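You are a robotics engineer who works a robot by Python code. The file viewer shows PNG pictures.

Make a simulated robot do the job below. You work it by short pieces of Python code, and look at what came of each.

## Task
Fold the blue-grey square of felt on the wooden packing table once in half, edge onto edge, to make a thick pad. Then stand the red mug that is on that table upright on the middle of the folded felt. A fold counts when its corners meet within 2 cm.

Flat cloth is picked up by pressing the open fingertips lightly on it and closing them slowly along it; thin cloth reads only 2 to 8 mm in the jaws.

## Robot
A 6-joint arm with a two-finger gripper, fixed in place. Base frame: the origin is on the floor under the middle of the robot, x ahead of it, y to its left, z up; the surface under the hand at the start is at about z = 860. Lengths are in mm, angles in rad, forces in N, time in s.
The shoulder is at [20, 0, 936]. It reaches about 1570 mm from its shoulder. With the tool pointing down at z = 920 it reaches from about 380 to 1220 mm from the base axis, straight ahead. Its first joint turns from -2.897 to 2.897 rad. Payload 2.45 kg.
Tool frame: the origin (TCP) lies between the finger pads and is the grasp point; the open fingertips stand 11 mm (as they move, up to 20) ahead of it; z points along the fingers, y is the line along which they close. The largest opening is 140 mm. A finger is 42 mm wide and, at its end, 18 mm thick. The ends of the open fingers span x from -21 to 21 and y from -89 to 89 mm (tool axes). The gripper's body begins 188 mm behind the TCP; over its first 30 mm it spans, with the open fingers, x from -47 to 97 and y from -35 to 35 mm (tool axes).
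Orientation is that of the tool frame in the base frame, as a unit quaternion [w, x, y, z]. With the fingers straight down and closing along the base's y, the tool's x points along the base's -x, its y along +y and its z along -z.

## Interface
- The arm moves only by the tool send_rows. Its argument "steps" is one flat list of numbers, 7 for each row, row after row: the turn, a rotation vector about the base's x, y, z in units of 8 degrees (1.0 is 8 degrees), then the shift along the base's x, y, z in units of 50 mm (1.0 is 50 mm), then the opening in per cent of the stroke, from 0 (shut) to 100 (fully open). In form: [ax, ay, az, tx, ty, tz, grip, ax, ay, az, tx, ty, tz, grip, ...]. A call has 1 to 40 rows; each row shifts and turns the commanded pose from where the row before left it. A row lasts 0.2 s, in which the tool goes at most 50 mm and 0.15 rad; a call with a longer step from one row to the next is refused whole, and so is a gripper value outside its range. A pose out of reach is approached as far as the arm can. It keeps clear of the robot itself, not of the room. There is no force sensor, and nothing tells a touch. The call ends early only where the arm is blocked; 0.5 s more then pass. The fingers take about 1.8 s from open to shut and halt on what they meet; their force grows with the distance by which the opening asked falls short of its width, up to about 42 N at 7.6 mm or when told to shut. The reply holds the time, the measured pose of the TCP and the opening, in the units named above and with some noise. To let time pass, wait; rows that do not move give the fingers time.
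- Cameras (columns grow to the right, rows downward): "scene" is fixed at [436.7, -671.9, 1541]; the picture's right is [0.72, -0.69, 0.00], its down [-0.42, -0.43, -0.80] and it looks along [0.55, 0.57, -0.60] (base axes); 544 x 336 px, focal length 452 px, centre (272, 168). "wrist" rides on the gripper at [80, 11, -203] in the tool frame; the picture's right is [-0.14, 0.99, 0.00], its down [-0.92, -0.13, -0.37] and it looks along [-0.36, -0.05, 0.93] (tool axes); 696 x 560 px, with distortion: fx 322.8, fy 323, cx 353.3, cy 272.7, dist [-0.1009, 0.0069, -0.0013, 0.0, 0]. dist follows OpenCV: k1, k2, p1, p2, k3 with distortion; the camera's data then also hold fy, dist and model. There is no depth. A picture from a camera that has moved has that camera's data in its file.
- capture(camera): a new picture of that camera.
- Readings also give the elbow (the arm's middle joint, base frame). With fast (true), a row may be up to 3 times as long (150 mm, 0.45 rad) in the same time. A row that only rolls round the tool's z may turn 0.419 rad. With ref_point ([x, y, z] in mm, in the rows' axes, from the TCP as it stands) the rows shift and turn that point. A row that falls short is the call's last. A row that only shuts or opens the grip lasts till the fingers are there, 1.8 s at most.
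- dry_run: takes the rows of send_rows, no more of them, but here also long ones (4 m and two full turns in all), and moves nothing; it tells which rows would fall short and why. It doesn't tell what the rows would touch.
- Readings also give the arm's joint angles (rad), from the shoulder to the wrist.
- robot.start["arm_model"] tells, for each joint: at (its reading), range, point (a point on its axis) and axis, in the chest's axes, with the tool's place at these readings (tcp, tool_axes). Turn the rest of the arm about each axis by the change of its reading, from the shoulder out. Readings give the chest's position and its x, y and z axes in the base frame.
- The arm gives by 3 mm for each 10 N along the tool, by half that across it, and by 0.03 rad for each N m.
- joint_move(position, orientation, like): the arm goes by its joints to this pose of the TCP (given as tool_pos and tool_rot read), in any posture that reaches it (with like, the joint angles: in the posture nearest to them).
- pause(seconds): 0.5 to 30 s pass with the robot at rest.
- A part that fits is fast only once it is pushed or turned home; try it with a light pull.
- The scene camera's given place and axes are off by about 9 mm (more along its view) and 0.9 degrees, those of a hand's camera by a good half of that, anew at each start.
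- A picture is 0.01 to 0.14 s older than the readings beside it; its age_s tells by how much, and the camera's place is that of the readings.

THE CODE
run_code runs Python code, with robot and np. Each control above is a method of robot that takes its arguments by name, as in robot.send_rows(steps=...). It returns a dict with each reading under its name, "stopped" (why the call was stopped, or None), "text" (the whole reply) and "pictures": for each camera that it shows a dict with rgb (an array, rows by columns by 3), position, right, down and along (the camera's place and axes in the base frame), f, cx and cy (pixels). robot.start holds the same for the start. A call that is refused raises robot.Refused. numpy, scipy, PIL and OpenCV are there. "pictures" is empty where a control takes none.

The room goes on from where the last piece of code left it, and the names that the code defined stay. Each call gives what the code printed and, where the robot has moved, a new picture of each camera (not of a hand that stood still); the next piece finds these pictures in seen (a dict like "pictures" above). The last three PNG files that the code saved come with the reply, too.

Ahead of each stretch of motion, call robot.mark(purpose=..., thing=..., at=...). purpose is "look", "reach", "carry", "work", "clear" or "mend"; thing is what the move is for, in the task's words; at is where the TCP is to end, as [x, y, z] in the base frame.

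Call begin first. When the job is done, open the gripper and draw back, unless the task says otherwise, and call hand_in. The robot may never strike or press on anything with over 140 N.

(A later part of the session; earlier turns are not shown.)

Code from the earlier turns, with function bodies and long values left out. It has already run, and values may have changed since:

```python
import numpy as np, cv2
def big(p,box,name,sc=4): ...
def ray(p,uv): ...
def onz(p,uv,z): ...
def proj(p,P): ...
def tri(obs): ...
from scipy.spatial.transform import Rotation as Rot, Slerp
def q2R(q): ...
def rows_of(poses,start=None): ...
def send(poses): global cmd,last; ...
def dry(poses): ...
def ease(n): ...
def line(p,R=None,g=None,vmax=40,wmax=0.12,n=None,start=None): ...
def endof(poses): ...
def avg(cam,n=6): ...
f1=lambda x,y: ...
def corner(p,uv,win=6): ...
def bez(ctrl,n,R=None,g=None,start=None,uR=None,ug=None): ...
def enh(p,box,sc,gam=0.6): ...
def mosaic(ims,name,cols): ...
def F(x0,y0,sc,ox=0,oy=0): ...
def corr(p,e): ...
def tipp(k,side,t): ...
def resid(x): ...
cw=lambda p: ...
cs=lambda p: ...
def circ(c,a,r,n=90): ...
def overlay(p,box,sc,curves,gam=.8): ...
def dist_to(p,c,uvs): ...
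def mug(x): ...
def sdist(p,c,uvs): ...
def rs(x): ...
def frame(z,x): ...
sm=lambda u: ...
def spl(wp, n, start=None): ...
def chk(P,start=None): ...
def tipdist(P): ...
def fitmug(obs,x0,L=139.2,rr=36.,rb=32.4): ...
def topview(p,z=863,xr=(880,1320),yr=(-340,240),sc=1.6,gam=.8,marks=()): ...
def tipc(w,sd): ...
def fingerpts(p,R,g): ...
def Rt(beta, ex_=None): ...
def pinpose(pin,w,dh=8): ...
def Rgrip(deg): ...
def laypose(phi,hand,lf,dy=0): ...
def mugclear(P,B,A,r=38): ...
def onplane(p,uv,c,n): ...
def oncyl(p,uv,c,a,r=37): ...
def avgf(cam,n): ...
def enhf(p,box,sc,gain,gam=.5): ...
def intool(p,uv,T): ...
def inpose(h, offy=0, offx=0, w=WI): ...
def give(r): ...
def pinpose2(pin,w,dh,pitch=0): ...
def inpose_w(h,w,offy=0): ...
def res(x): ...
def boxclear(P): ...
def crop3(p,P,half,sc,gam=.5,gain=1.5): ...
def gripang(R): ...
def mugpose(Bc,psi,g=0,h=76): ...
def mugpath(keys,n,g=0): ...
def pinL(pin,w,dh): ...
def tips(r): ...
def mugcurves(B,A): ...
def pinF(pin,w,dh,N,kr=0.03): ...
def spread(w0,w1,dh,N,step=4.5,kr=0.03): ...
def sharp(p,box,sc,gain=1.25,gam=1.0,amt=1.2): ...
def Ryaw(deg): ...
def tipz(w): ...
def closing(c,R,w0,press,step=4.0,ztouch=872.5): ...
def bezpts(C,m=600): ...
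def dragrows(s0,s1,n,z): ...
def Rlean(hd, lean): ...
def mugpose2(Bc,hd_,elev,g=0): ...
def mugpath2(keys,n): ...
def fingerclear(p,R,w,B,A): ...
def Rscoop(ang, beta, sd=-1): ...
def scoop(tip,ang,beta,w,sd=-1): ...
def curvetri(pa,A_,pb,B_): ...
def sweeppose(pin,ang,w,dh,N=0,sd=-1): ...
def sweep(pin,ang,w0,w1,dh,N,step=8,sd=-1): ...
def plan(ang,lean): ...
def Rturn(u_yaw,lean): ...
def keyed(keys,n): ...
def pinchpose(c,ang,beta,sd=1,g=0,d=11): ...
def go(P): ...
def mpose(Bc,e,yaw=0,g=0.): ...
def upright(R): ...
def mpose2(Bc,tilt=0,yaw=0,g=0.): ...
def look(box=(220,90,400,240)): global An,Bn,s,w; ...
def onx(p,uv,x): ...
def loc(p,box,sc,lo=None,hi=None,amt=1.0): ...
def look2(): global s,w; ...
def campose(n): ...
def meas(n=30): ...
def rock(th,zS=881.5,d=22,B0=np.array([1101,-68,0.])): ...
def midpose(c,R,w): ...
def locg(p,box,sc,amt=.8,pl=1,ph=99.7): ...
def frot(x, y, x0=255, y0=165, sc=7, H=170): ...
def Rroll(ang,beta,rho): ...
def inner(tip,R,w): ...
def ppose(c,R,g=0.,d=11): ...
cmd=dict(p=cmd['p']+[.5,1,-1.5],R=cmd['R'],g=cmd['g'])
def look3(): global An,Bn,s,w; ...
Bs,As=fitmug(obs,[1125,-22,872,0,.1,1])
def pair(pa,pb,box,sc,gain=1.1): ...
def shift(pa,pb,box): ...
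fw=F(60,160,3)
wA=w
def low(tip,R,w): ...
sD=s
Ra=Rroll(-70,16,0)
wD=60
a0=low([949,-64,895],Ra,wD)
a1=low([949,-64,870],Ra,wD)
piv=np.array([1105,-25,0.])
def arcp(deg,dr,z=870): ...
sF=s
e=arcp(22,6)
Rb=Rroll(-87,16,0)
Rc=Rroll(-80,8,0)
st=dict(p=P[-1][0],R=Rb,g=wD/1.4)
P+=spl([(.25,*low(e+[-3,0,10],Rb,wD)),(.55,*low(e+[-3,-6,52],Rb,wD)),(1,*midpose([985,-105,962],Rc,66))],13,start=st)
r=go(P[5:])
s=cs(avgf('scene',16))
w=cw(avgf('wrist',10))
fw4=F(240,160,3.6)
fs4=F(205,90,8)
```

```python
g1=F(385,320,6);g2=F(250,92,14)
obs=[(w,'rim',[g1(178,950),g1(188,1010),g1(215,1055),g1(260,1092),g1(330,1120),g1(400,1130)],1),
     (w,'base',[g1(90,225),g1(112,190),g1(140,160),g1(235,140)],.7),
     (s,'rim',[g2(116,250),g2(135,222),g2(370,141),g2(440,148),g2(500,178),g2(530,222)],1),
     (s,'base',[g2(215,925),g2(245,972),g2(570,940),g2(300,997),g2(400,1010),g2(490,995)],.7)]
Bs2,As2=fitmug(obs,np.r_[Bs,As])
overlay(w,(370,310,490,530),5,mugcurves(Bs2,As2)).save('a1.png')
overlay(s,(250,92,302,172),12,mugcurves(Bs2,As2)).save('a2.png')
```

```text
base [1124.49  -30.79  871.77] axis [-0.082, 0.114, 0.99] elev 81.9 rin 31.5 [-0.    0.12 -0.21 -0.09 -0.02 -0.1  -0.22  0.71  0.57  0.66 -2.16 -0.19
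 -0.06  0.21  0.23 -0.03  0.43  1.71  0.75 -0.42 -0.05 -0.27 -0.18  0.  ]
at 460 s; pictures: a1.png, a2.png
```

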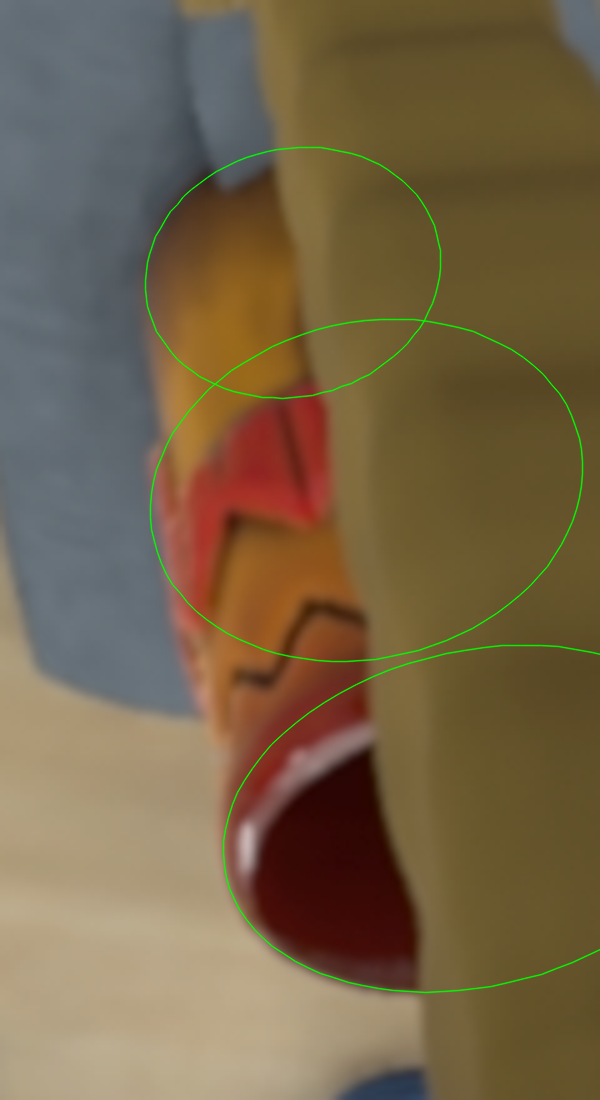

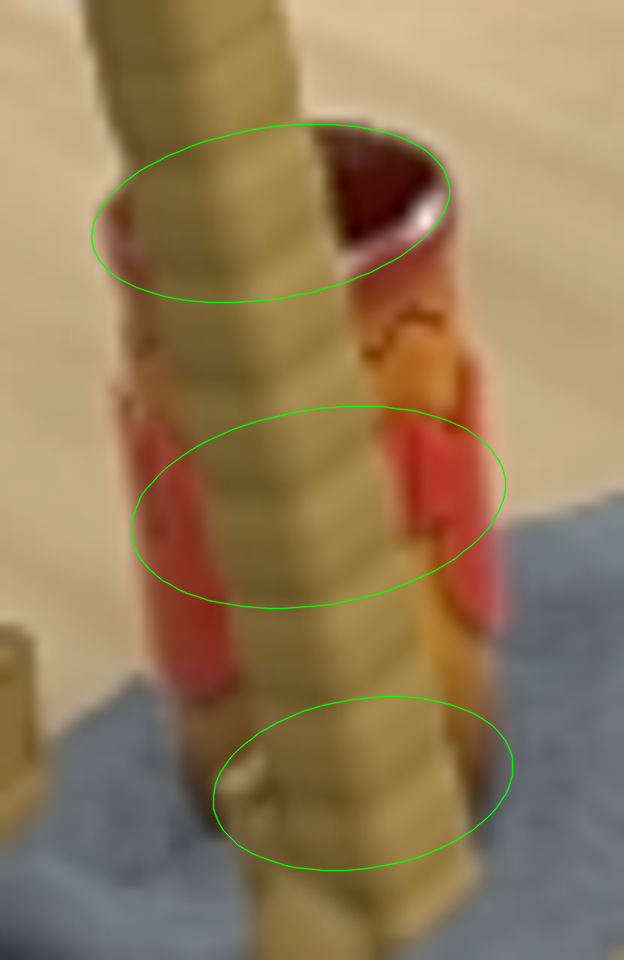

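```python
Bs,As=Bs2,As2
Ra=Rroll(-84,16,0);wD=54
P=spl([(.3,*low([955,-38,935],Ra,58)),(.68,*low([941,-10,895],Ra,wD)),(1,*low([941,-10,870],Ra,wD))],11)
P+=[low(np.array([941,-10,870])+u*np.array([16,21,0]),Rroll(-84-4*u,16,0),wD) for u in ease(6)]
n1=len(P);e=np.array([957,11,870.]);Rb=Rroll(-88,16,0)
Rp=Rroll(-132,20,0)
st=dict(p=P[-1][0],R=Rb,g=wD/1.4)
P+=spl([(.22,*low(e+[-2,0,10],Rb,wD)),(.5,*low(e+[0,4,46],Rroll(-98,17,0),48)),(1,*midpose([1000,10,940],Rp,40))],13,start=st)
chk(P)
for p,R,g in P:
    w_=g*1.4;print((p+R.apply(tipc(w_,1))).round(0),(p+R.apply(tipc(w_,-1))).round(0),round(min(c[0] for c in fingerclear(p,R,w_,Bs,As))))
robot.mark(purpose='work',thing='fold the felt: draw the lower near corner under the top one',at=[float(x) for x in P[n1-1][0]])
r=go(P[:n1]);print(tips(r))
robot.mark(purpose='reach',thing='near top corner of the felt',at=[float(x) for x in P[-1][0]])
r=go(P[n1:])
s=cs(avgf('scene',16));w=cw(avgf('wrist',10))
print(tips(r),'rim',shift(sF,s,(264,100,292,123)))
loc(s,(205,90,345,215),8,lo=30,hi=190).save('a1.png')
sharp(w,(200,130,520,440),3.8,1.4).save('a2.png')
topview(w,868,xr=(880,1300),yr=(-220,110),sc=2.5).save('a3.png')
```

```text
rows 30 max mm 16.6 max rad 0.123
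[974. -59. 953.] [ 987. -141.  967.] 88
[965. -50. 945.] [ 975. -129.  964.] 93
[957. -40. 937.] [ 965. -116.  958.] 100
[952. -32. 930.] [ 959. -106.  951.] 105
[947. -23. 920.] [955. -96. 941.] 110
[943. -16. 909.] [951. -87. 930.] 113
[941. -11. 899.] [949. -81. 920.] 113
[941. -10. 890.] [948. -81. 911.] 113
[941. -10. 881.] [948. -81. 901.] 113
[941. -10. 873.] [948. -81. 894.] 113
[941. -10. 870.] [948. -81. 890.] 113
[942.  -9. 870.] [949. -79. 890.] 112
[945.  -5. 870.] [951. -76. 890.] 109
[949.   0. 870.] [954. -70. 890.] 105
[953.   6. 870.] [957. -65. 890.] 101
[956.  10. 870.] [959. -61. 890.] 98
[957.  11. 870.] [959. -60. 890.] 97
[957.  11. 872.] [959. -60. 892.] 98
[956.  11. 876.] [958. -60. 896.] 98
[955.  11. 881.] [957. -60. 901.] 99
[955.  12. 890.] [955. -59. 910.] 100
[955.  13. 903.] [952. -55. 923.] 102
[956.  14. 913.] [949. -51. 933.] 103
[959.  16. 918.] [948. -47. 938.] 102
[967.  19. 921.] [950. -41. 941.] 92
[980.  22. 924.] [956. -34. 944.] 80
[993.  26. 926.] [964. -26. 947.] 66
[1006.   28.  928.] [972. -18. 949.] 54
[1015.   30.  929.] [979. -13. 950.] 46
[1019.   31.  930.] [981. -11. 950.] 43
t 464.2 pos [957.3, -23.9, 891.1] cmd [958.14 -21.68 890.21] rot err deg [ 0.13 -0.29  0.01] w 54.1 stopped None
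(array([956.26,   8.87, 870.96]), array([958.65, -62.36, 891.23]))
t 467.8 pos [1002.9, 10.4, 949.5] cmd [1002.48   12.75  950.18] rot err deg [-0.41  0.17  0.22] w 40.5 stopped None
(array([1019.31,   28.69,  928.8 ]), array([981.5 , -13.55, 949.91])) rim (array([-0.59,  0.01], dtype=float32), 0.9848252727199686)
at 468 s; pictures: scene, wrist, a1.png, a2.png, a3.png
```

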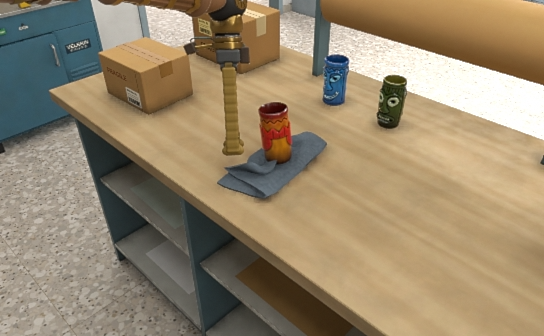

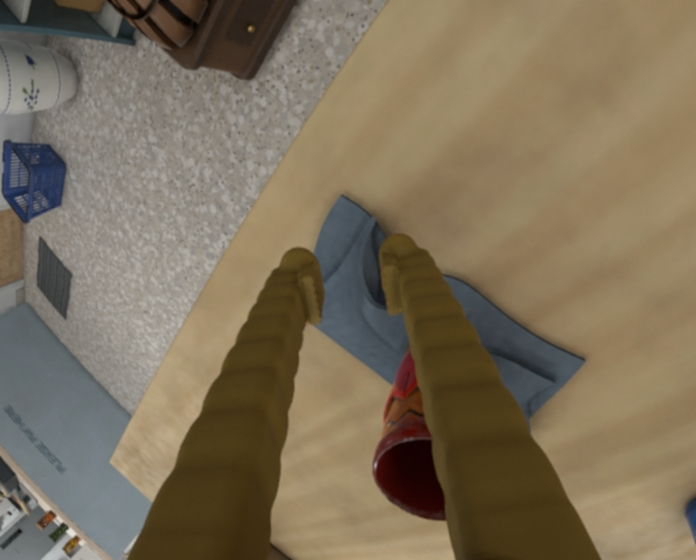

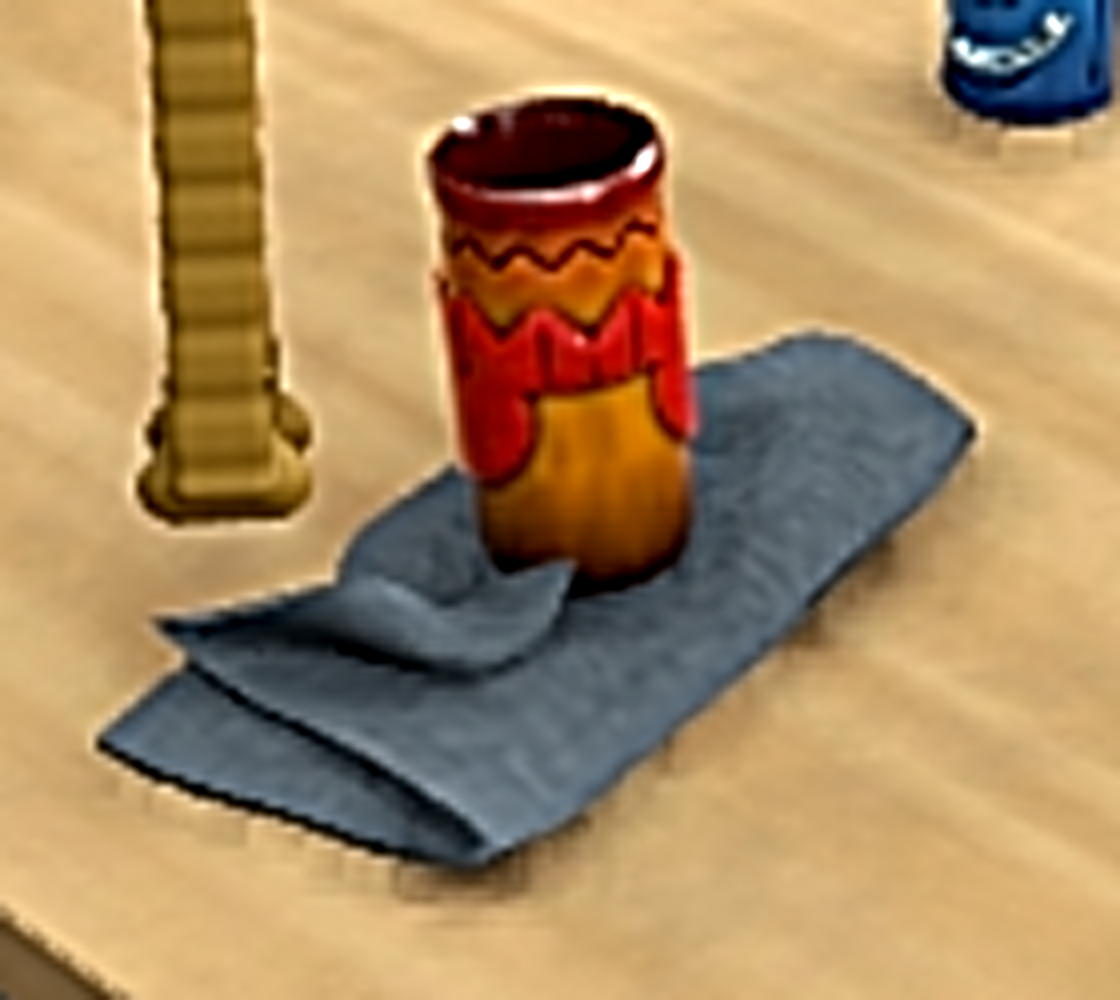

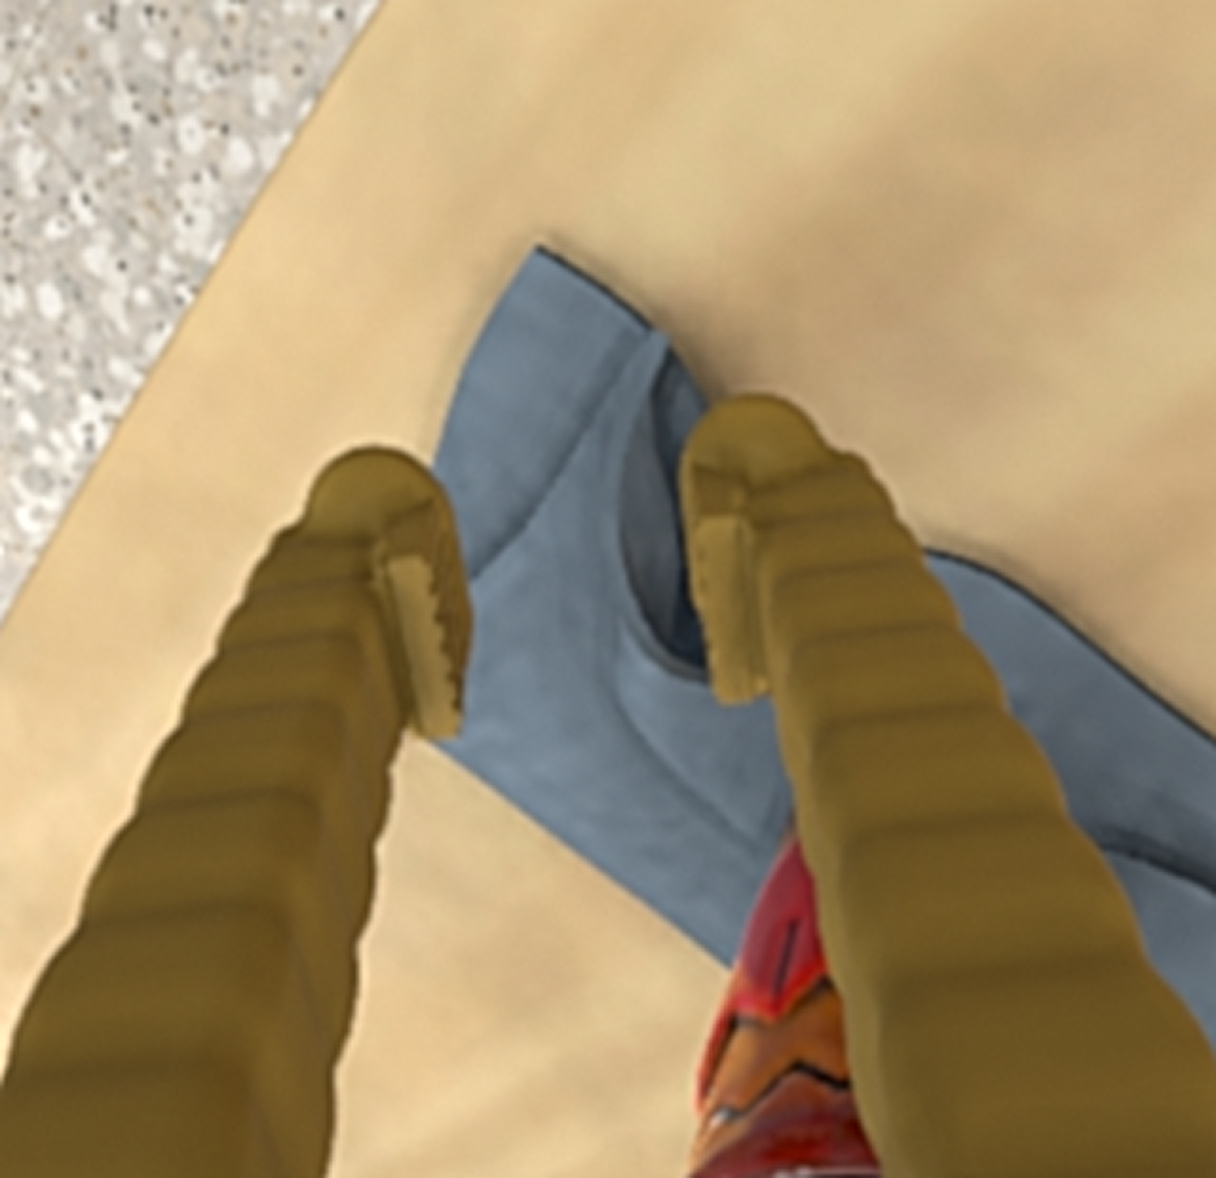

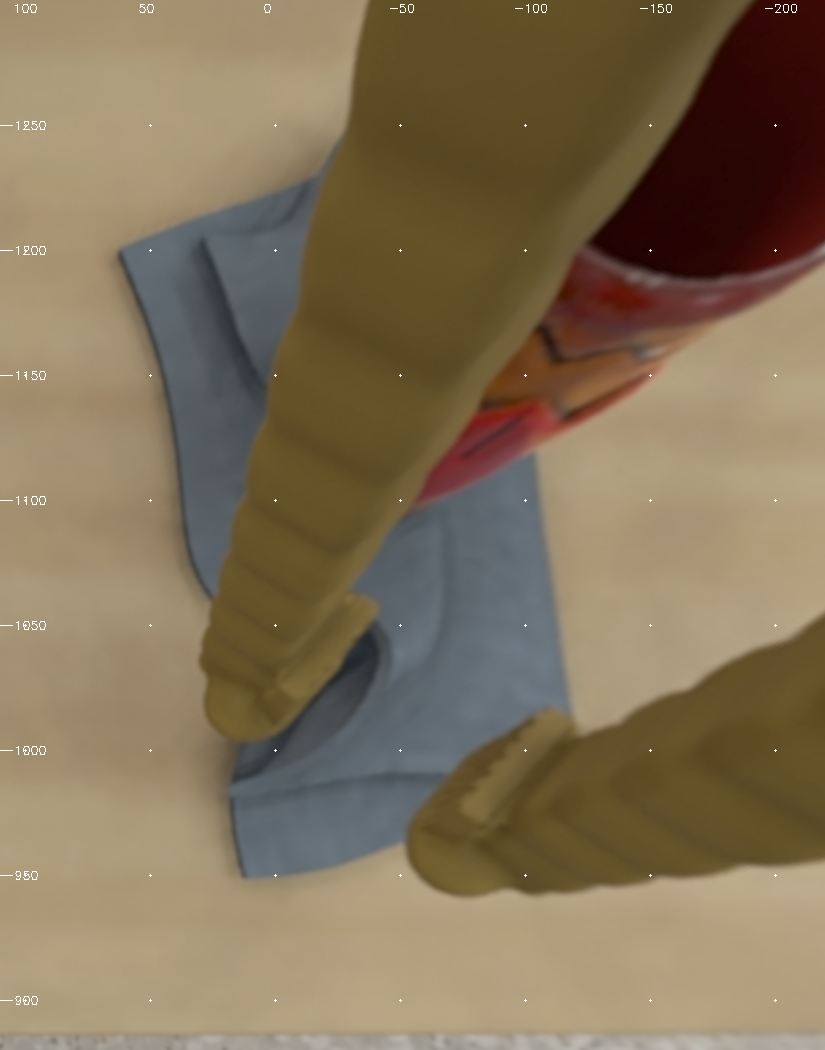

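```python
sH=s;wH=w
fw5=F(200,130,3.8)
print('NL',tri([(s,fs4(155,622)),(w,fw5(660,331))]),'NR',tri([(s,fs4(96,741)),(w,fw5(538,246))]))
print('free');curvetri(w,[fw5(658,360),fw5(640,400),fw5(622,460),fw5(616,520),fw5(622,580),fw5(640,630),fw5(665,665),fw5(700,680)],s,[fs4(155,622),fs4(230,608),fs4(300,592),fs4(360,575),fs4(400,582),fs4(440,605)])
print('near');curvetri(w,[fw5(640,345),fw5(610,385),fw5(570,450),fw5(520,530),fw5(480,575)],s,[fs4(155,622),fs4(195,660),fs4(270,705),fs4(380,765),fs4(440,810),fs4(485,855)])
print('fold end',onz(s,fs4(482,860),868))
fw0=F(0,0,1)
print('FR',onz(w,fw0(585.5,359.5),865.5),'FL',onz(w,fw0(555,381),875),onz(w,fw0(555,381),882))
print('FL tri',tri([(w,fw0(555,381)),(wA,fw(456,333))]))
```

```text
NL (array([984.04,  24.67, 884.03]), [np.float64(0.3876254769478796), np.float64(0.3876254769477416)]) NR (array([948.47,  11.75, 865.22]), [np.float64(0.07322566444639374), np.float64(0.07322566444655222)])
free
[987.6  20.5 885.6] 0.1 0.2
[990.9  12.6 889.6] 0.1 0.5
[997.    1.8 894.7] 0.1 1.1
[1004.8   -7.4  898.7] 0.2 1.6
[1015.2  -15.7  901.5] 0.1 2.3
[1025.8  -21.1  902.6] 0.1 2.9
[1035.8  -25.5  898.6] 0.1 3.7
[1045.2  -27.1  890.3] 0.0 4.4
near
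[982.7  20.  885.5] 0.0 0.1
[983.4   5.9 880.3] 0.1 1.0
[986.5 -14.4 877.4] 0.1 1.7
[990.7 -41.7 874.6] 0.1 2.4
[991.2 -59.3 875.5] 0.1 2.8
fold end [ 988.43 -113.02  868.  ]
FR [1200.78   62.7   865.5 ] FL [1198.09   32.37  875.  ] [1192.59   34.81  882.  ]
FL tri (array([1183.86,   40.77,  895.72]), [np.float64(2.192628721102236), np.float64(2.192628721102147)])
at 468 s; pictures: none, as the robot has not moved
```

```python
Rp=Rroll(-137,14,0)
cP=np.array([1001.,-1,885])
P=spl([(.55,*midpose(cP+[2,3,24],Rp,30)),(1,*midpose(cP,Rp,28))],8)
for k,w_ in enumerate([22,16,11,6,2,0]):
    P.append((midpose(cP-[0,0,min(k+1,4)*.8],Rp,w_+5)[0],Rp,w_/1.4))
P.append((P[-1][0],Rp,0.));chk(P)
robot.mark(purpose='reach',thing='near top corner of the felt',at=[float(x) for x in P[-1][0]])
r=go(P)
s=cs(avgf('scene',16));w=cw(avgf('wrist',10))
print(tips(r),'rim',shift(sH,s,(264,100,292,123)))
pair(sH,s,(205,90,345,215),5.2,1.35).save('a1.png')
sharp(w,(240,150,480,380),5,1.6).save('a2.png')
```

```text
rows 15 max mm 9.4 max rad 0.045
t 477.5 pos [1002.3, -1.0, 891.5] cmd [1002.9     0.78  892.24] rot err deg [-0.04  0.3  -0.21] w 0.7 stopped None
(array([1007.71,    4.06,  878.64]), array([993.  ,  -9.58, 883.73])) rim (array([0.76, 0.02], dtype=float32), 0.992669650088051)
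at 479 s; pictures: scene, wrist, a1.png, a2.png
```

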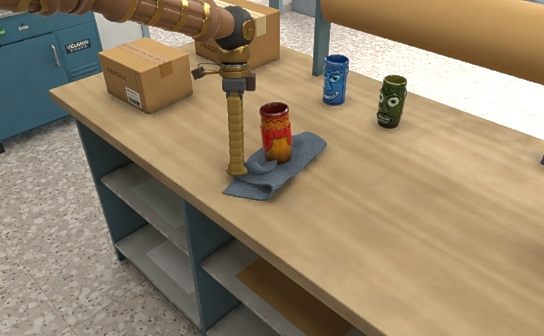

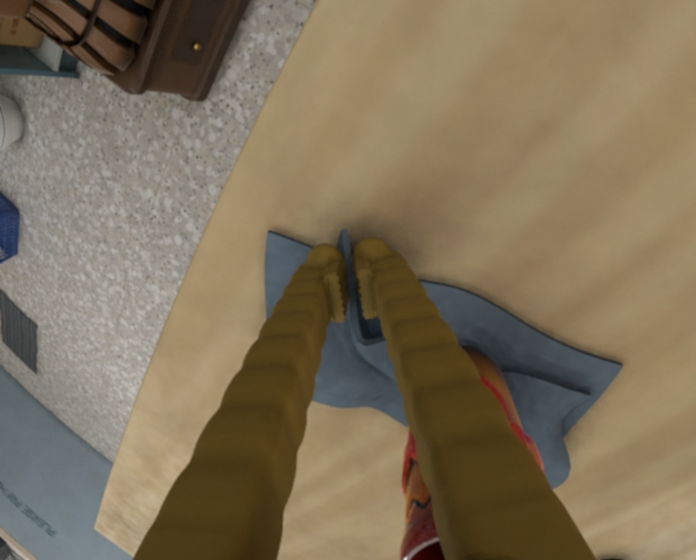

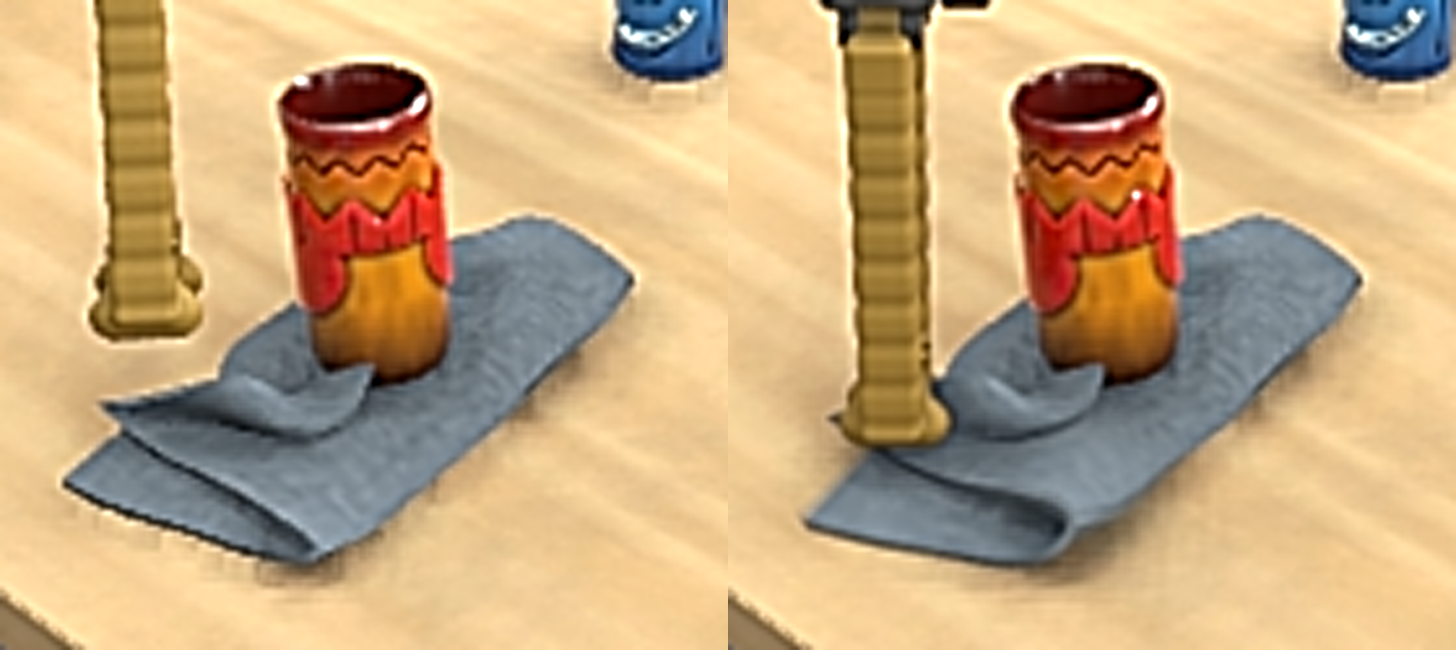

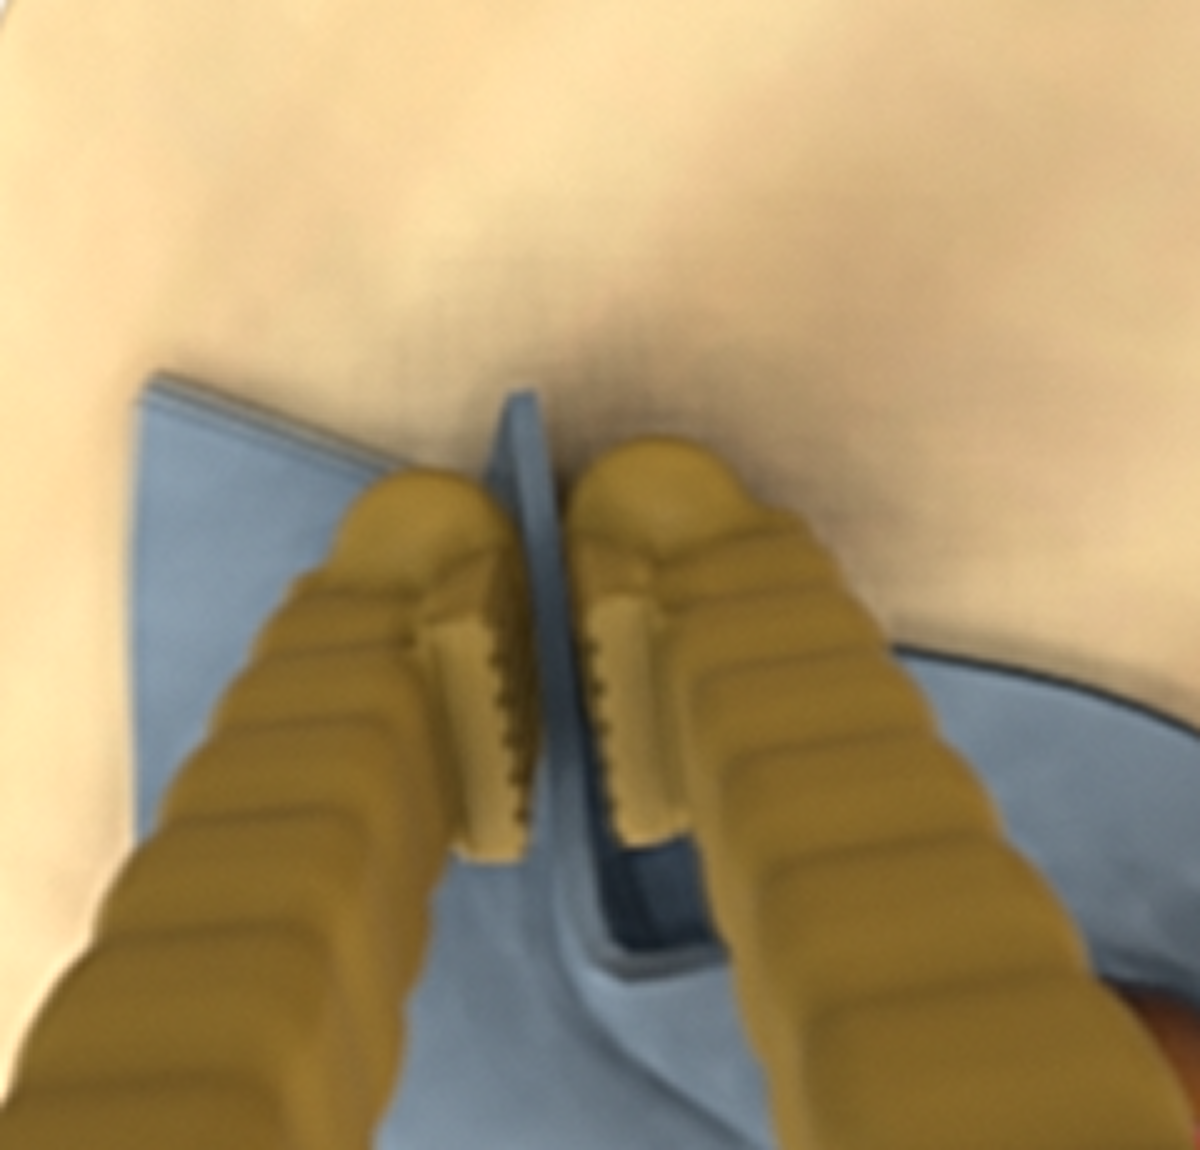

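```python
ims=[]
for i in range(3):
    r_=robot.capture(camera='wrist');ims.append(cw(r_['pictures']['wrist']));print(r_.get('t'),r_.get('width'),r_['text'][:200])
s=cs(avgf('scene',12));w=cw(avgf('wrist',8))
pair(sH,s,(205,90,345,215),5.2,1.35).save('a1.png')
sharp(w,(240,150,480,420),4.5,1.6).save('a2.png')
topview(w,868,xr=(880,1300),yr=(-220,110),sc=2.5).save('a3.png')
```

```text
None None taken
None None taken
None None taken
at 483 s; pictures: a1.png, a2.png, a3.png
```

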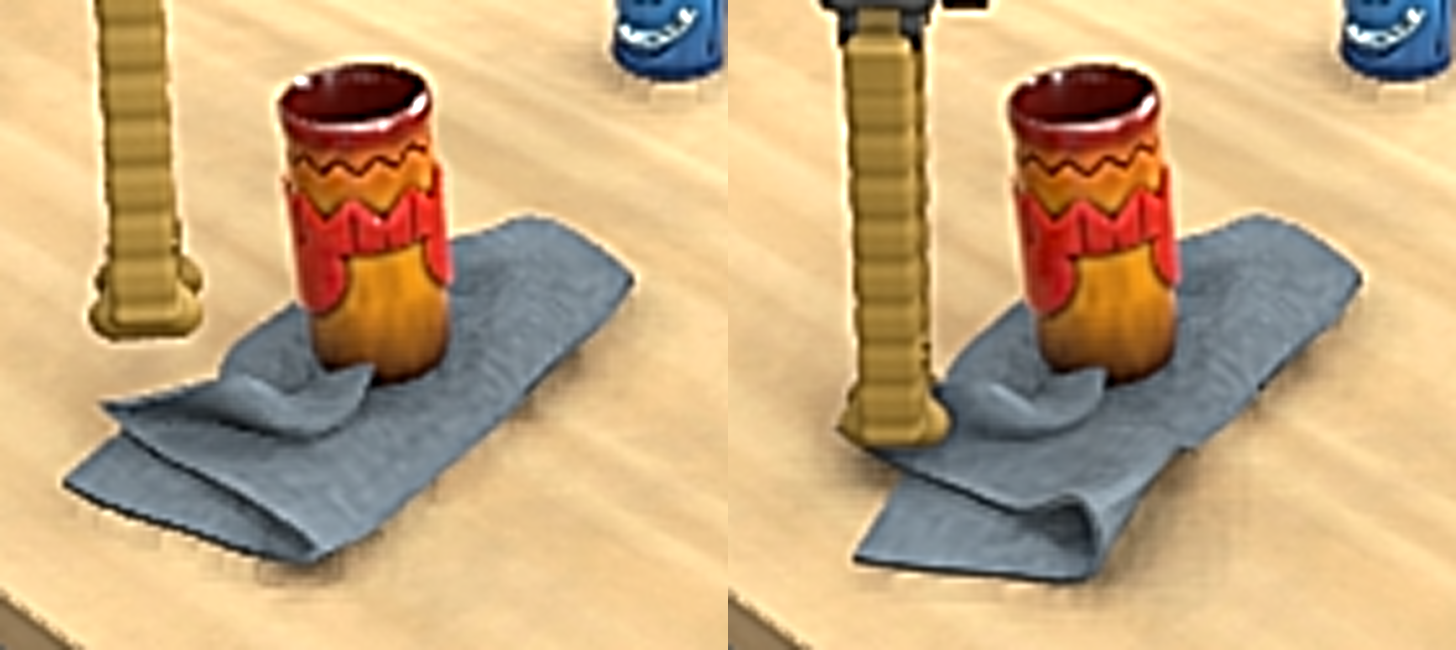

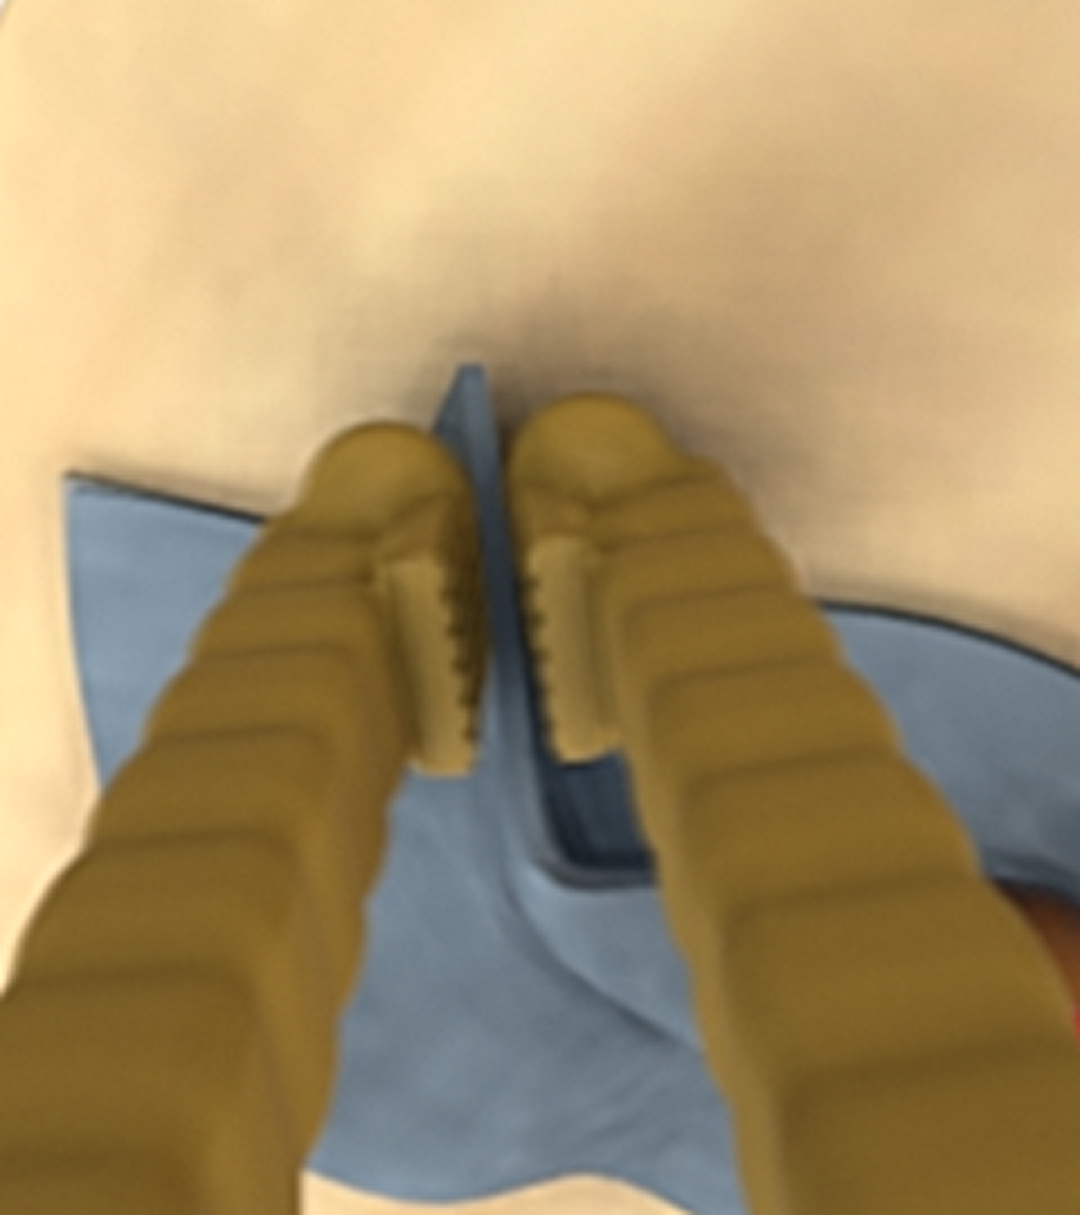

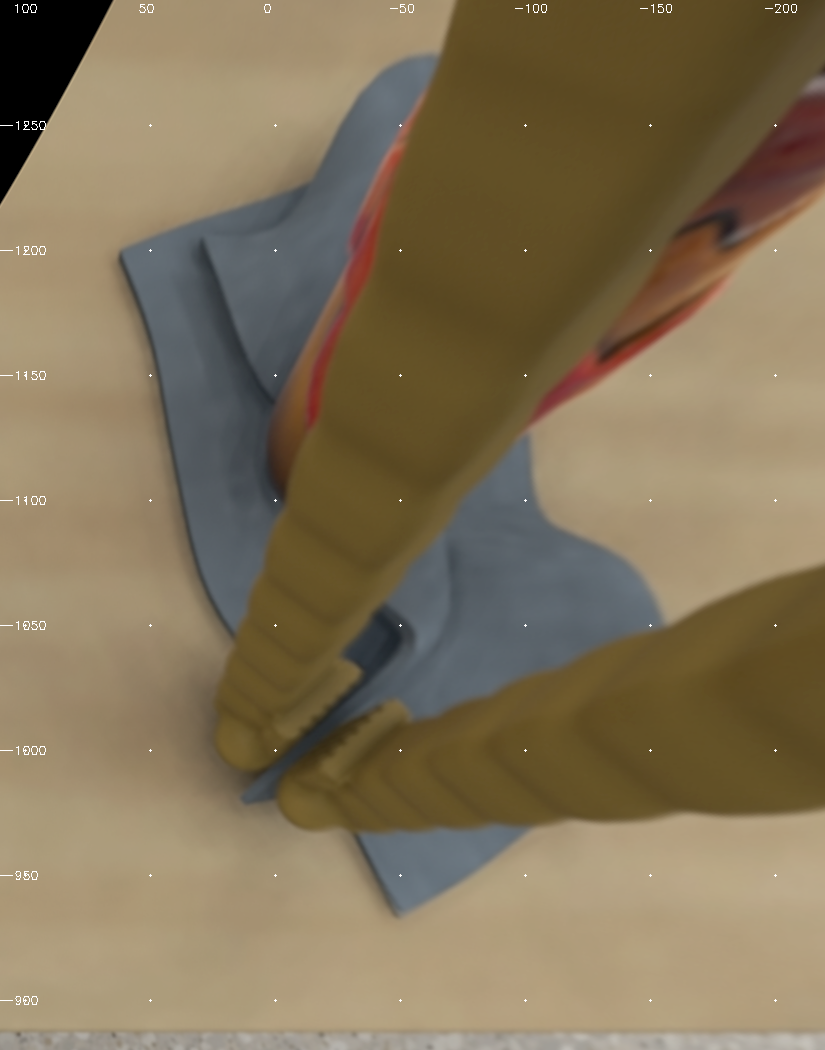

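```python
sI=s
fw6=F(240,150,4.5);fs6=F(205,90,5.2,728,0)
NLp=tri([(s,fs6(836,428)),(w,fw6(472,366))])[0];Rm=q2R(last['tool_rot']);NLt=Rm.inv().apply(NLp-np.array(last['tool_pos']));print(NLp,NLt,'NR',onz(w,fw6(66,474),865.5))
R4=Rroll(-106,61,0)
Rm_=Slerp([0,1],Rot.concatenate([cmd['R'],R4]))
P=spl([(.5,*ppose([992,-3,890],Rm_(.6))),(1,*ppose([981,-20,893],R4))],13);chk(P)
for p,R,g in P: print((p+R.apply(tipc(2,1))).round(0),(p+R.apply(NLt)).round(0),round(min(c[0] for c in fingerclear(p,R,2,Bs,As))),'wrist',(p-335*R.apply([0,0,1])).round(0))
robot.mark(purpose='work',thing='fold the felt: near corner onto near corner',at=[float(x) for x in P[-1][0]])
r=go(P)
s=cs(avgf('scene',6));w=cw(avgf('wrist',3))
print(tips(r),'rim',shift(sH,s,(264,100,292,123)))
pair(sI,s,(205,90,345,215),5.2,1.35).save('a1.png')
sharp(w,(240,130,480,400),4.5,1.6).save('a2.png')
```

```text
[980.6   16.2  876.39] [27.32 -0.37 15.76] NR [932.52 -50.37 865.5 ]
rows 13 max mm 4.0 max rad 0.119
[1008.    6.  879.] [980.  17. 877.] 33 wrist [1065.   64. 1216.]
[1007.    6.  880.] [979.  16. 878.] 37 wrist [1072.   84. 1211.]
[1005.    6.  881.] [976.  14. 880.] 43 wrist [1080.  112. 1201.]
[1002.    6.  881.] [973.  12. 881.] 51 wrist [1086.  144. 1187.]
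[1000.    5.  882.] [970.  10. 883.] 55 wrist [1090.  174. 1170.]
[997.   5. 883.] [968.   8. 885.] 61 wrist [1091.  199. 1153.]
[995.   4. 883.] [965.   6. 886.] 63 wrist [1089.  217. 1139.]
[993.   1. 883.] [963.   2. 887.] 65 wrist [1086.  232. 1122.]
[990.  -3. 883.] [960.  -3. 888.] 68 wrist [1082.  246. 1105.]
[987.  -7. 883.] [958.  -8. 889.] 70 wrist [1076.  257. 1089.]
[985. -11. 883.] [956. -12. 890.] 72 wrist [1070.  265. 1074.]
[983. -14. 883.] [954. -15. 891.] 73 wrist [1066.  269. 1064.]
[983. -15. 884.] [954. -17. 891.] 73 wrist [1064.  271. 1061.]
t 486.1 pos [983.0, -11.3, 897.4] cmd [983.65 -10.75 898.33] rot err deg [-0.08 -0.16  0.09] w 0.7 stopped None
(array([981.86, -15.45, 883.19]), array([979.06, -25.07, 901.3 ])) rim (array([-5.47,  0.18], dtype=float32), 0.9495651939738214)
at 487 s; pictures: scene, wrist, a1.png, a2.png
```

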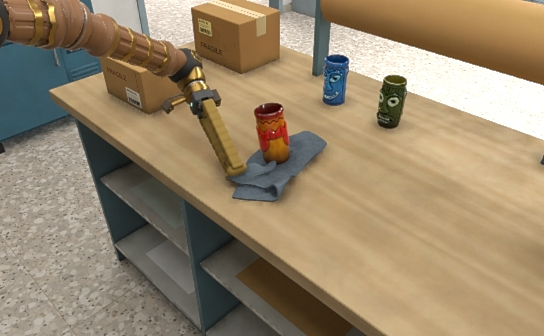

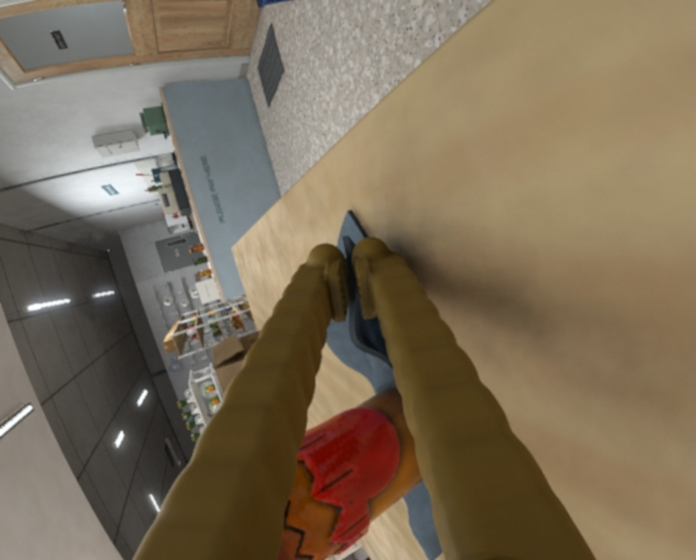

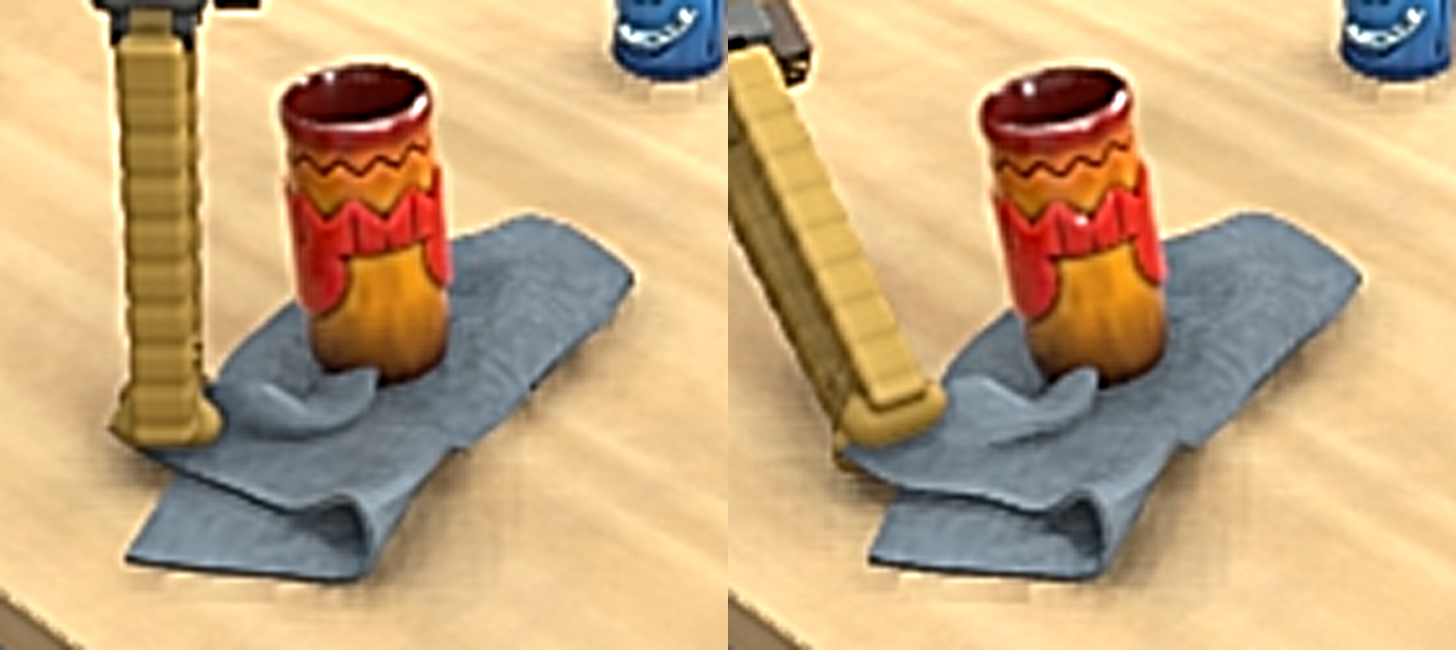

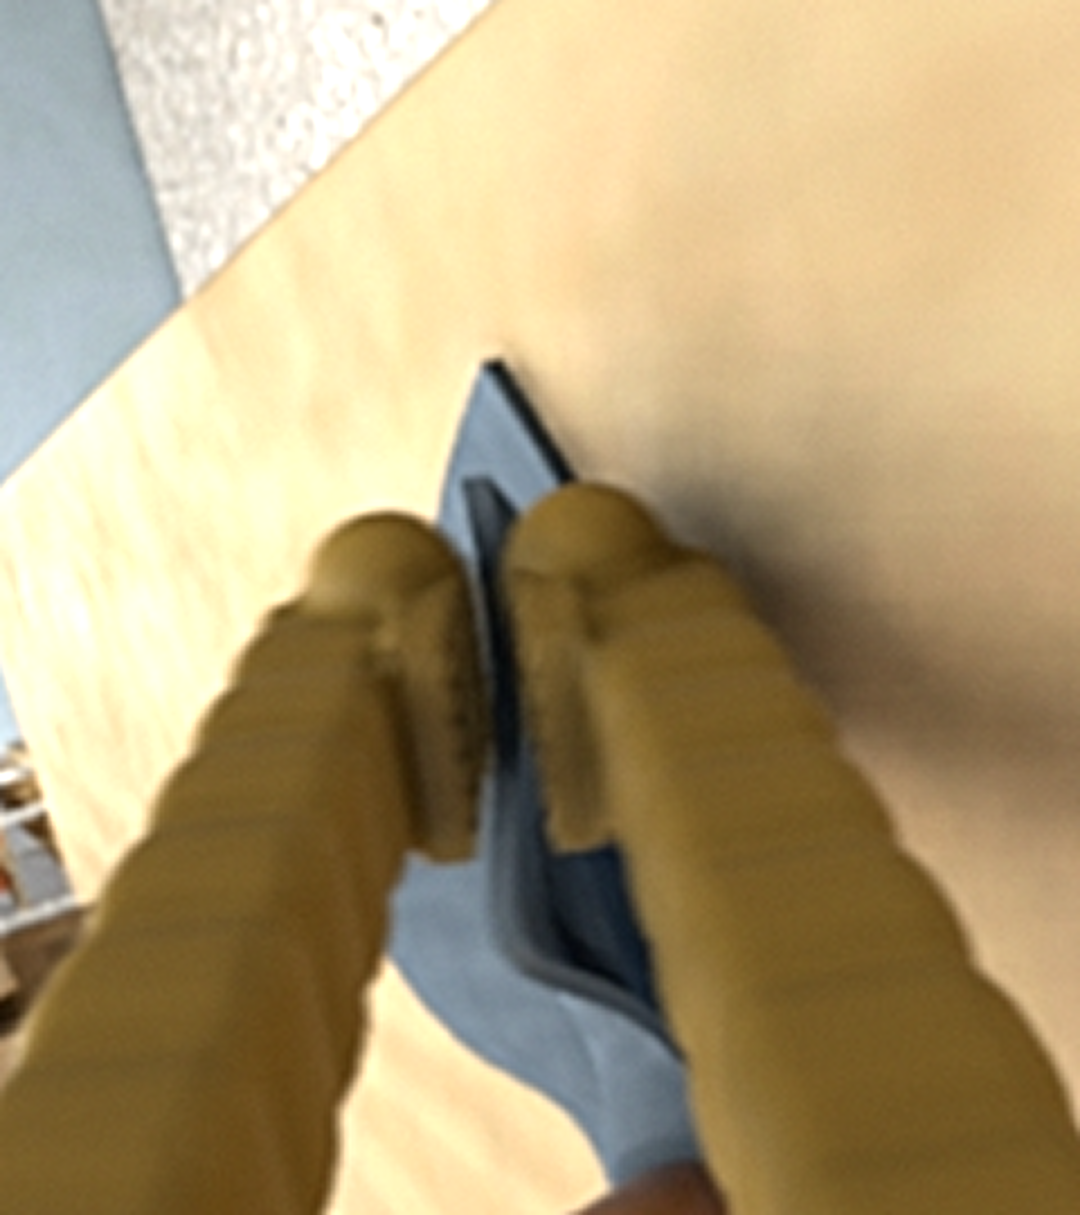

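```python
sJ=s
R5=Rroll(-104,58,0)
P=spl([(1,*ppose([987,-27,890],R5))],4)
t0=P[-1][0]+R5.apply(tipc(2,1))
P+=[low(t0+[0,2,0],R5,8),low(t0+[0,5,0],R5,14)]
P[-2]=(P[-2][0]-R5.apply([0,-2,0]),R5,P[-2][2])
chk(P)
robot.mark(purpose='clear',thing='near top corner of the felt',at=[float(x) for x in P[-1][0]])
r=go(P)
s=cs(avgf('scene',10));w=cw(avgf('wrist',4))
print(tips(r),'rim',shift(sH,s,(264,100,292,123)),'low',shift(sH,s,(268,140,296,158)))
pair(sJ,s,(205,90,345,215),5.2,1.35).save('a1.png')
sharp(w,(240,130,480,400),4.5,1.6).save('a2.png')
```

```text
rows 6 max mm 4.4 max rad 0.022
t 488.5 pos [989.4, -17.9, 899.8] cmd [988.54 -15.83 901.05] rot err deg [-0.16 -0.11  0.01] w 14.4 stopped None
(array([989.4 , -18.11, 879.42]), array([984.94, -35.72, 908.63])) rim (array([-3.7 ,  0.49], dtype=float32), 0.9448895393697238) low (array([-1.75,  0.26], dtype=float32), 0.9654927599225478)
at 489 s; pictures: scene, wrist, a1.png, a2.png
```

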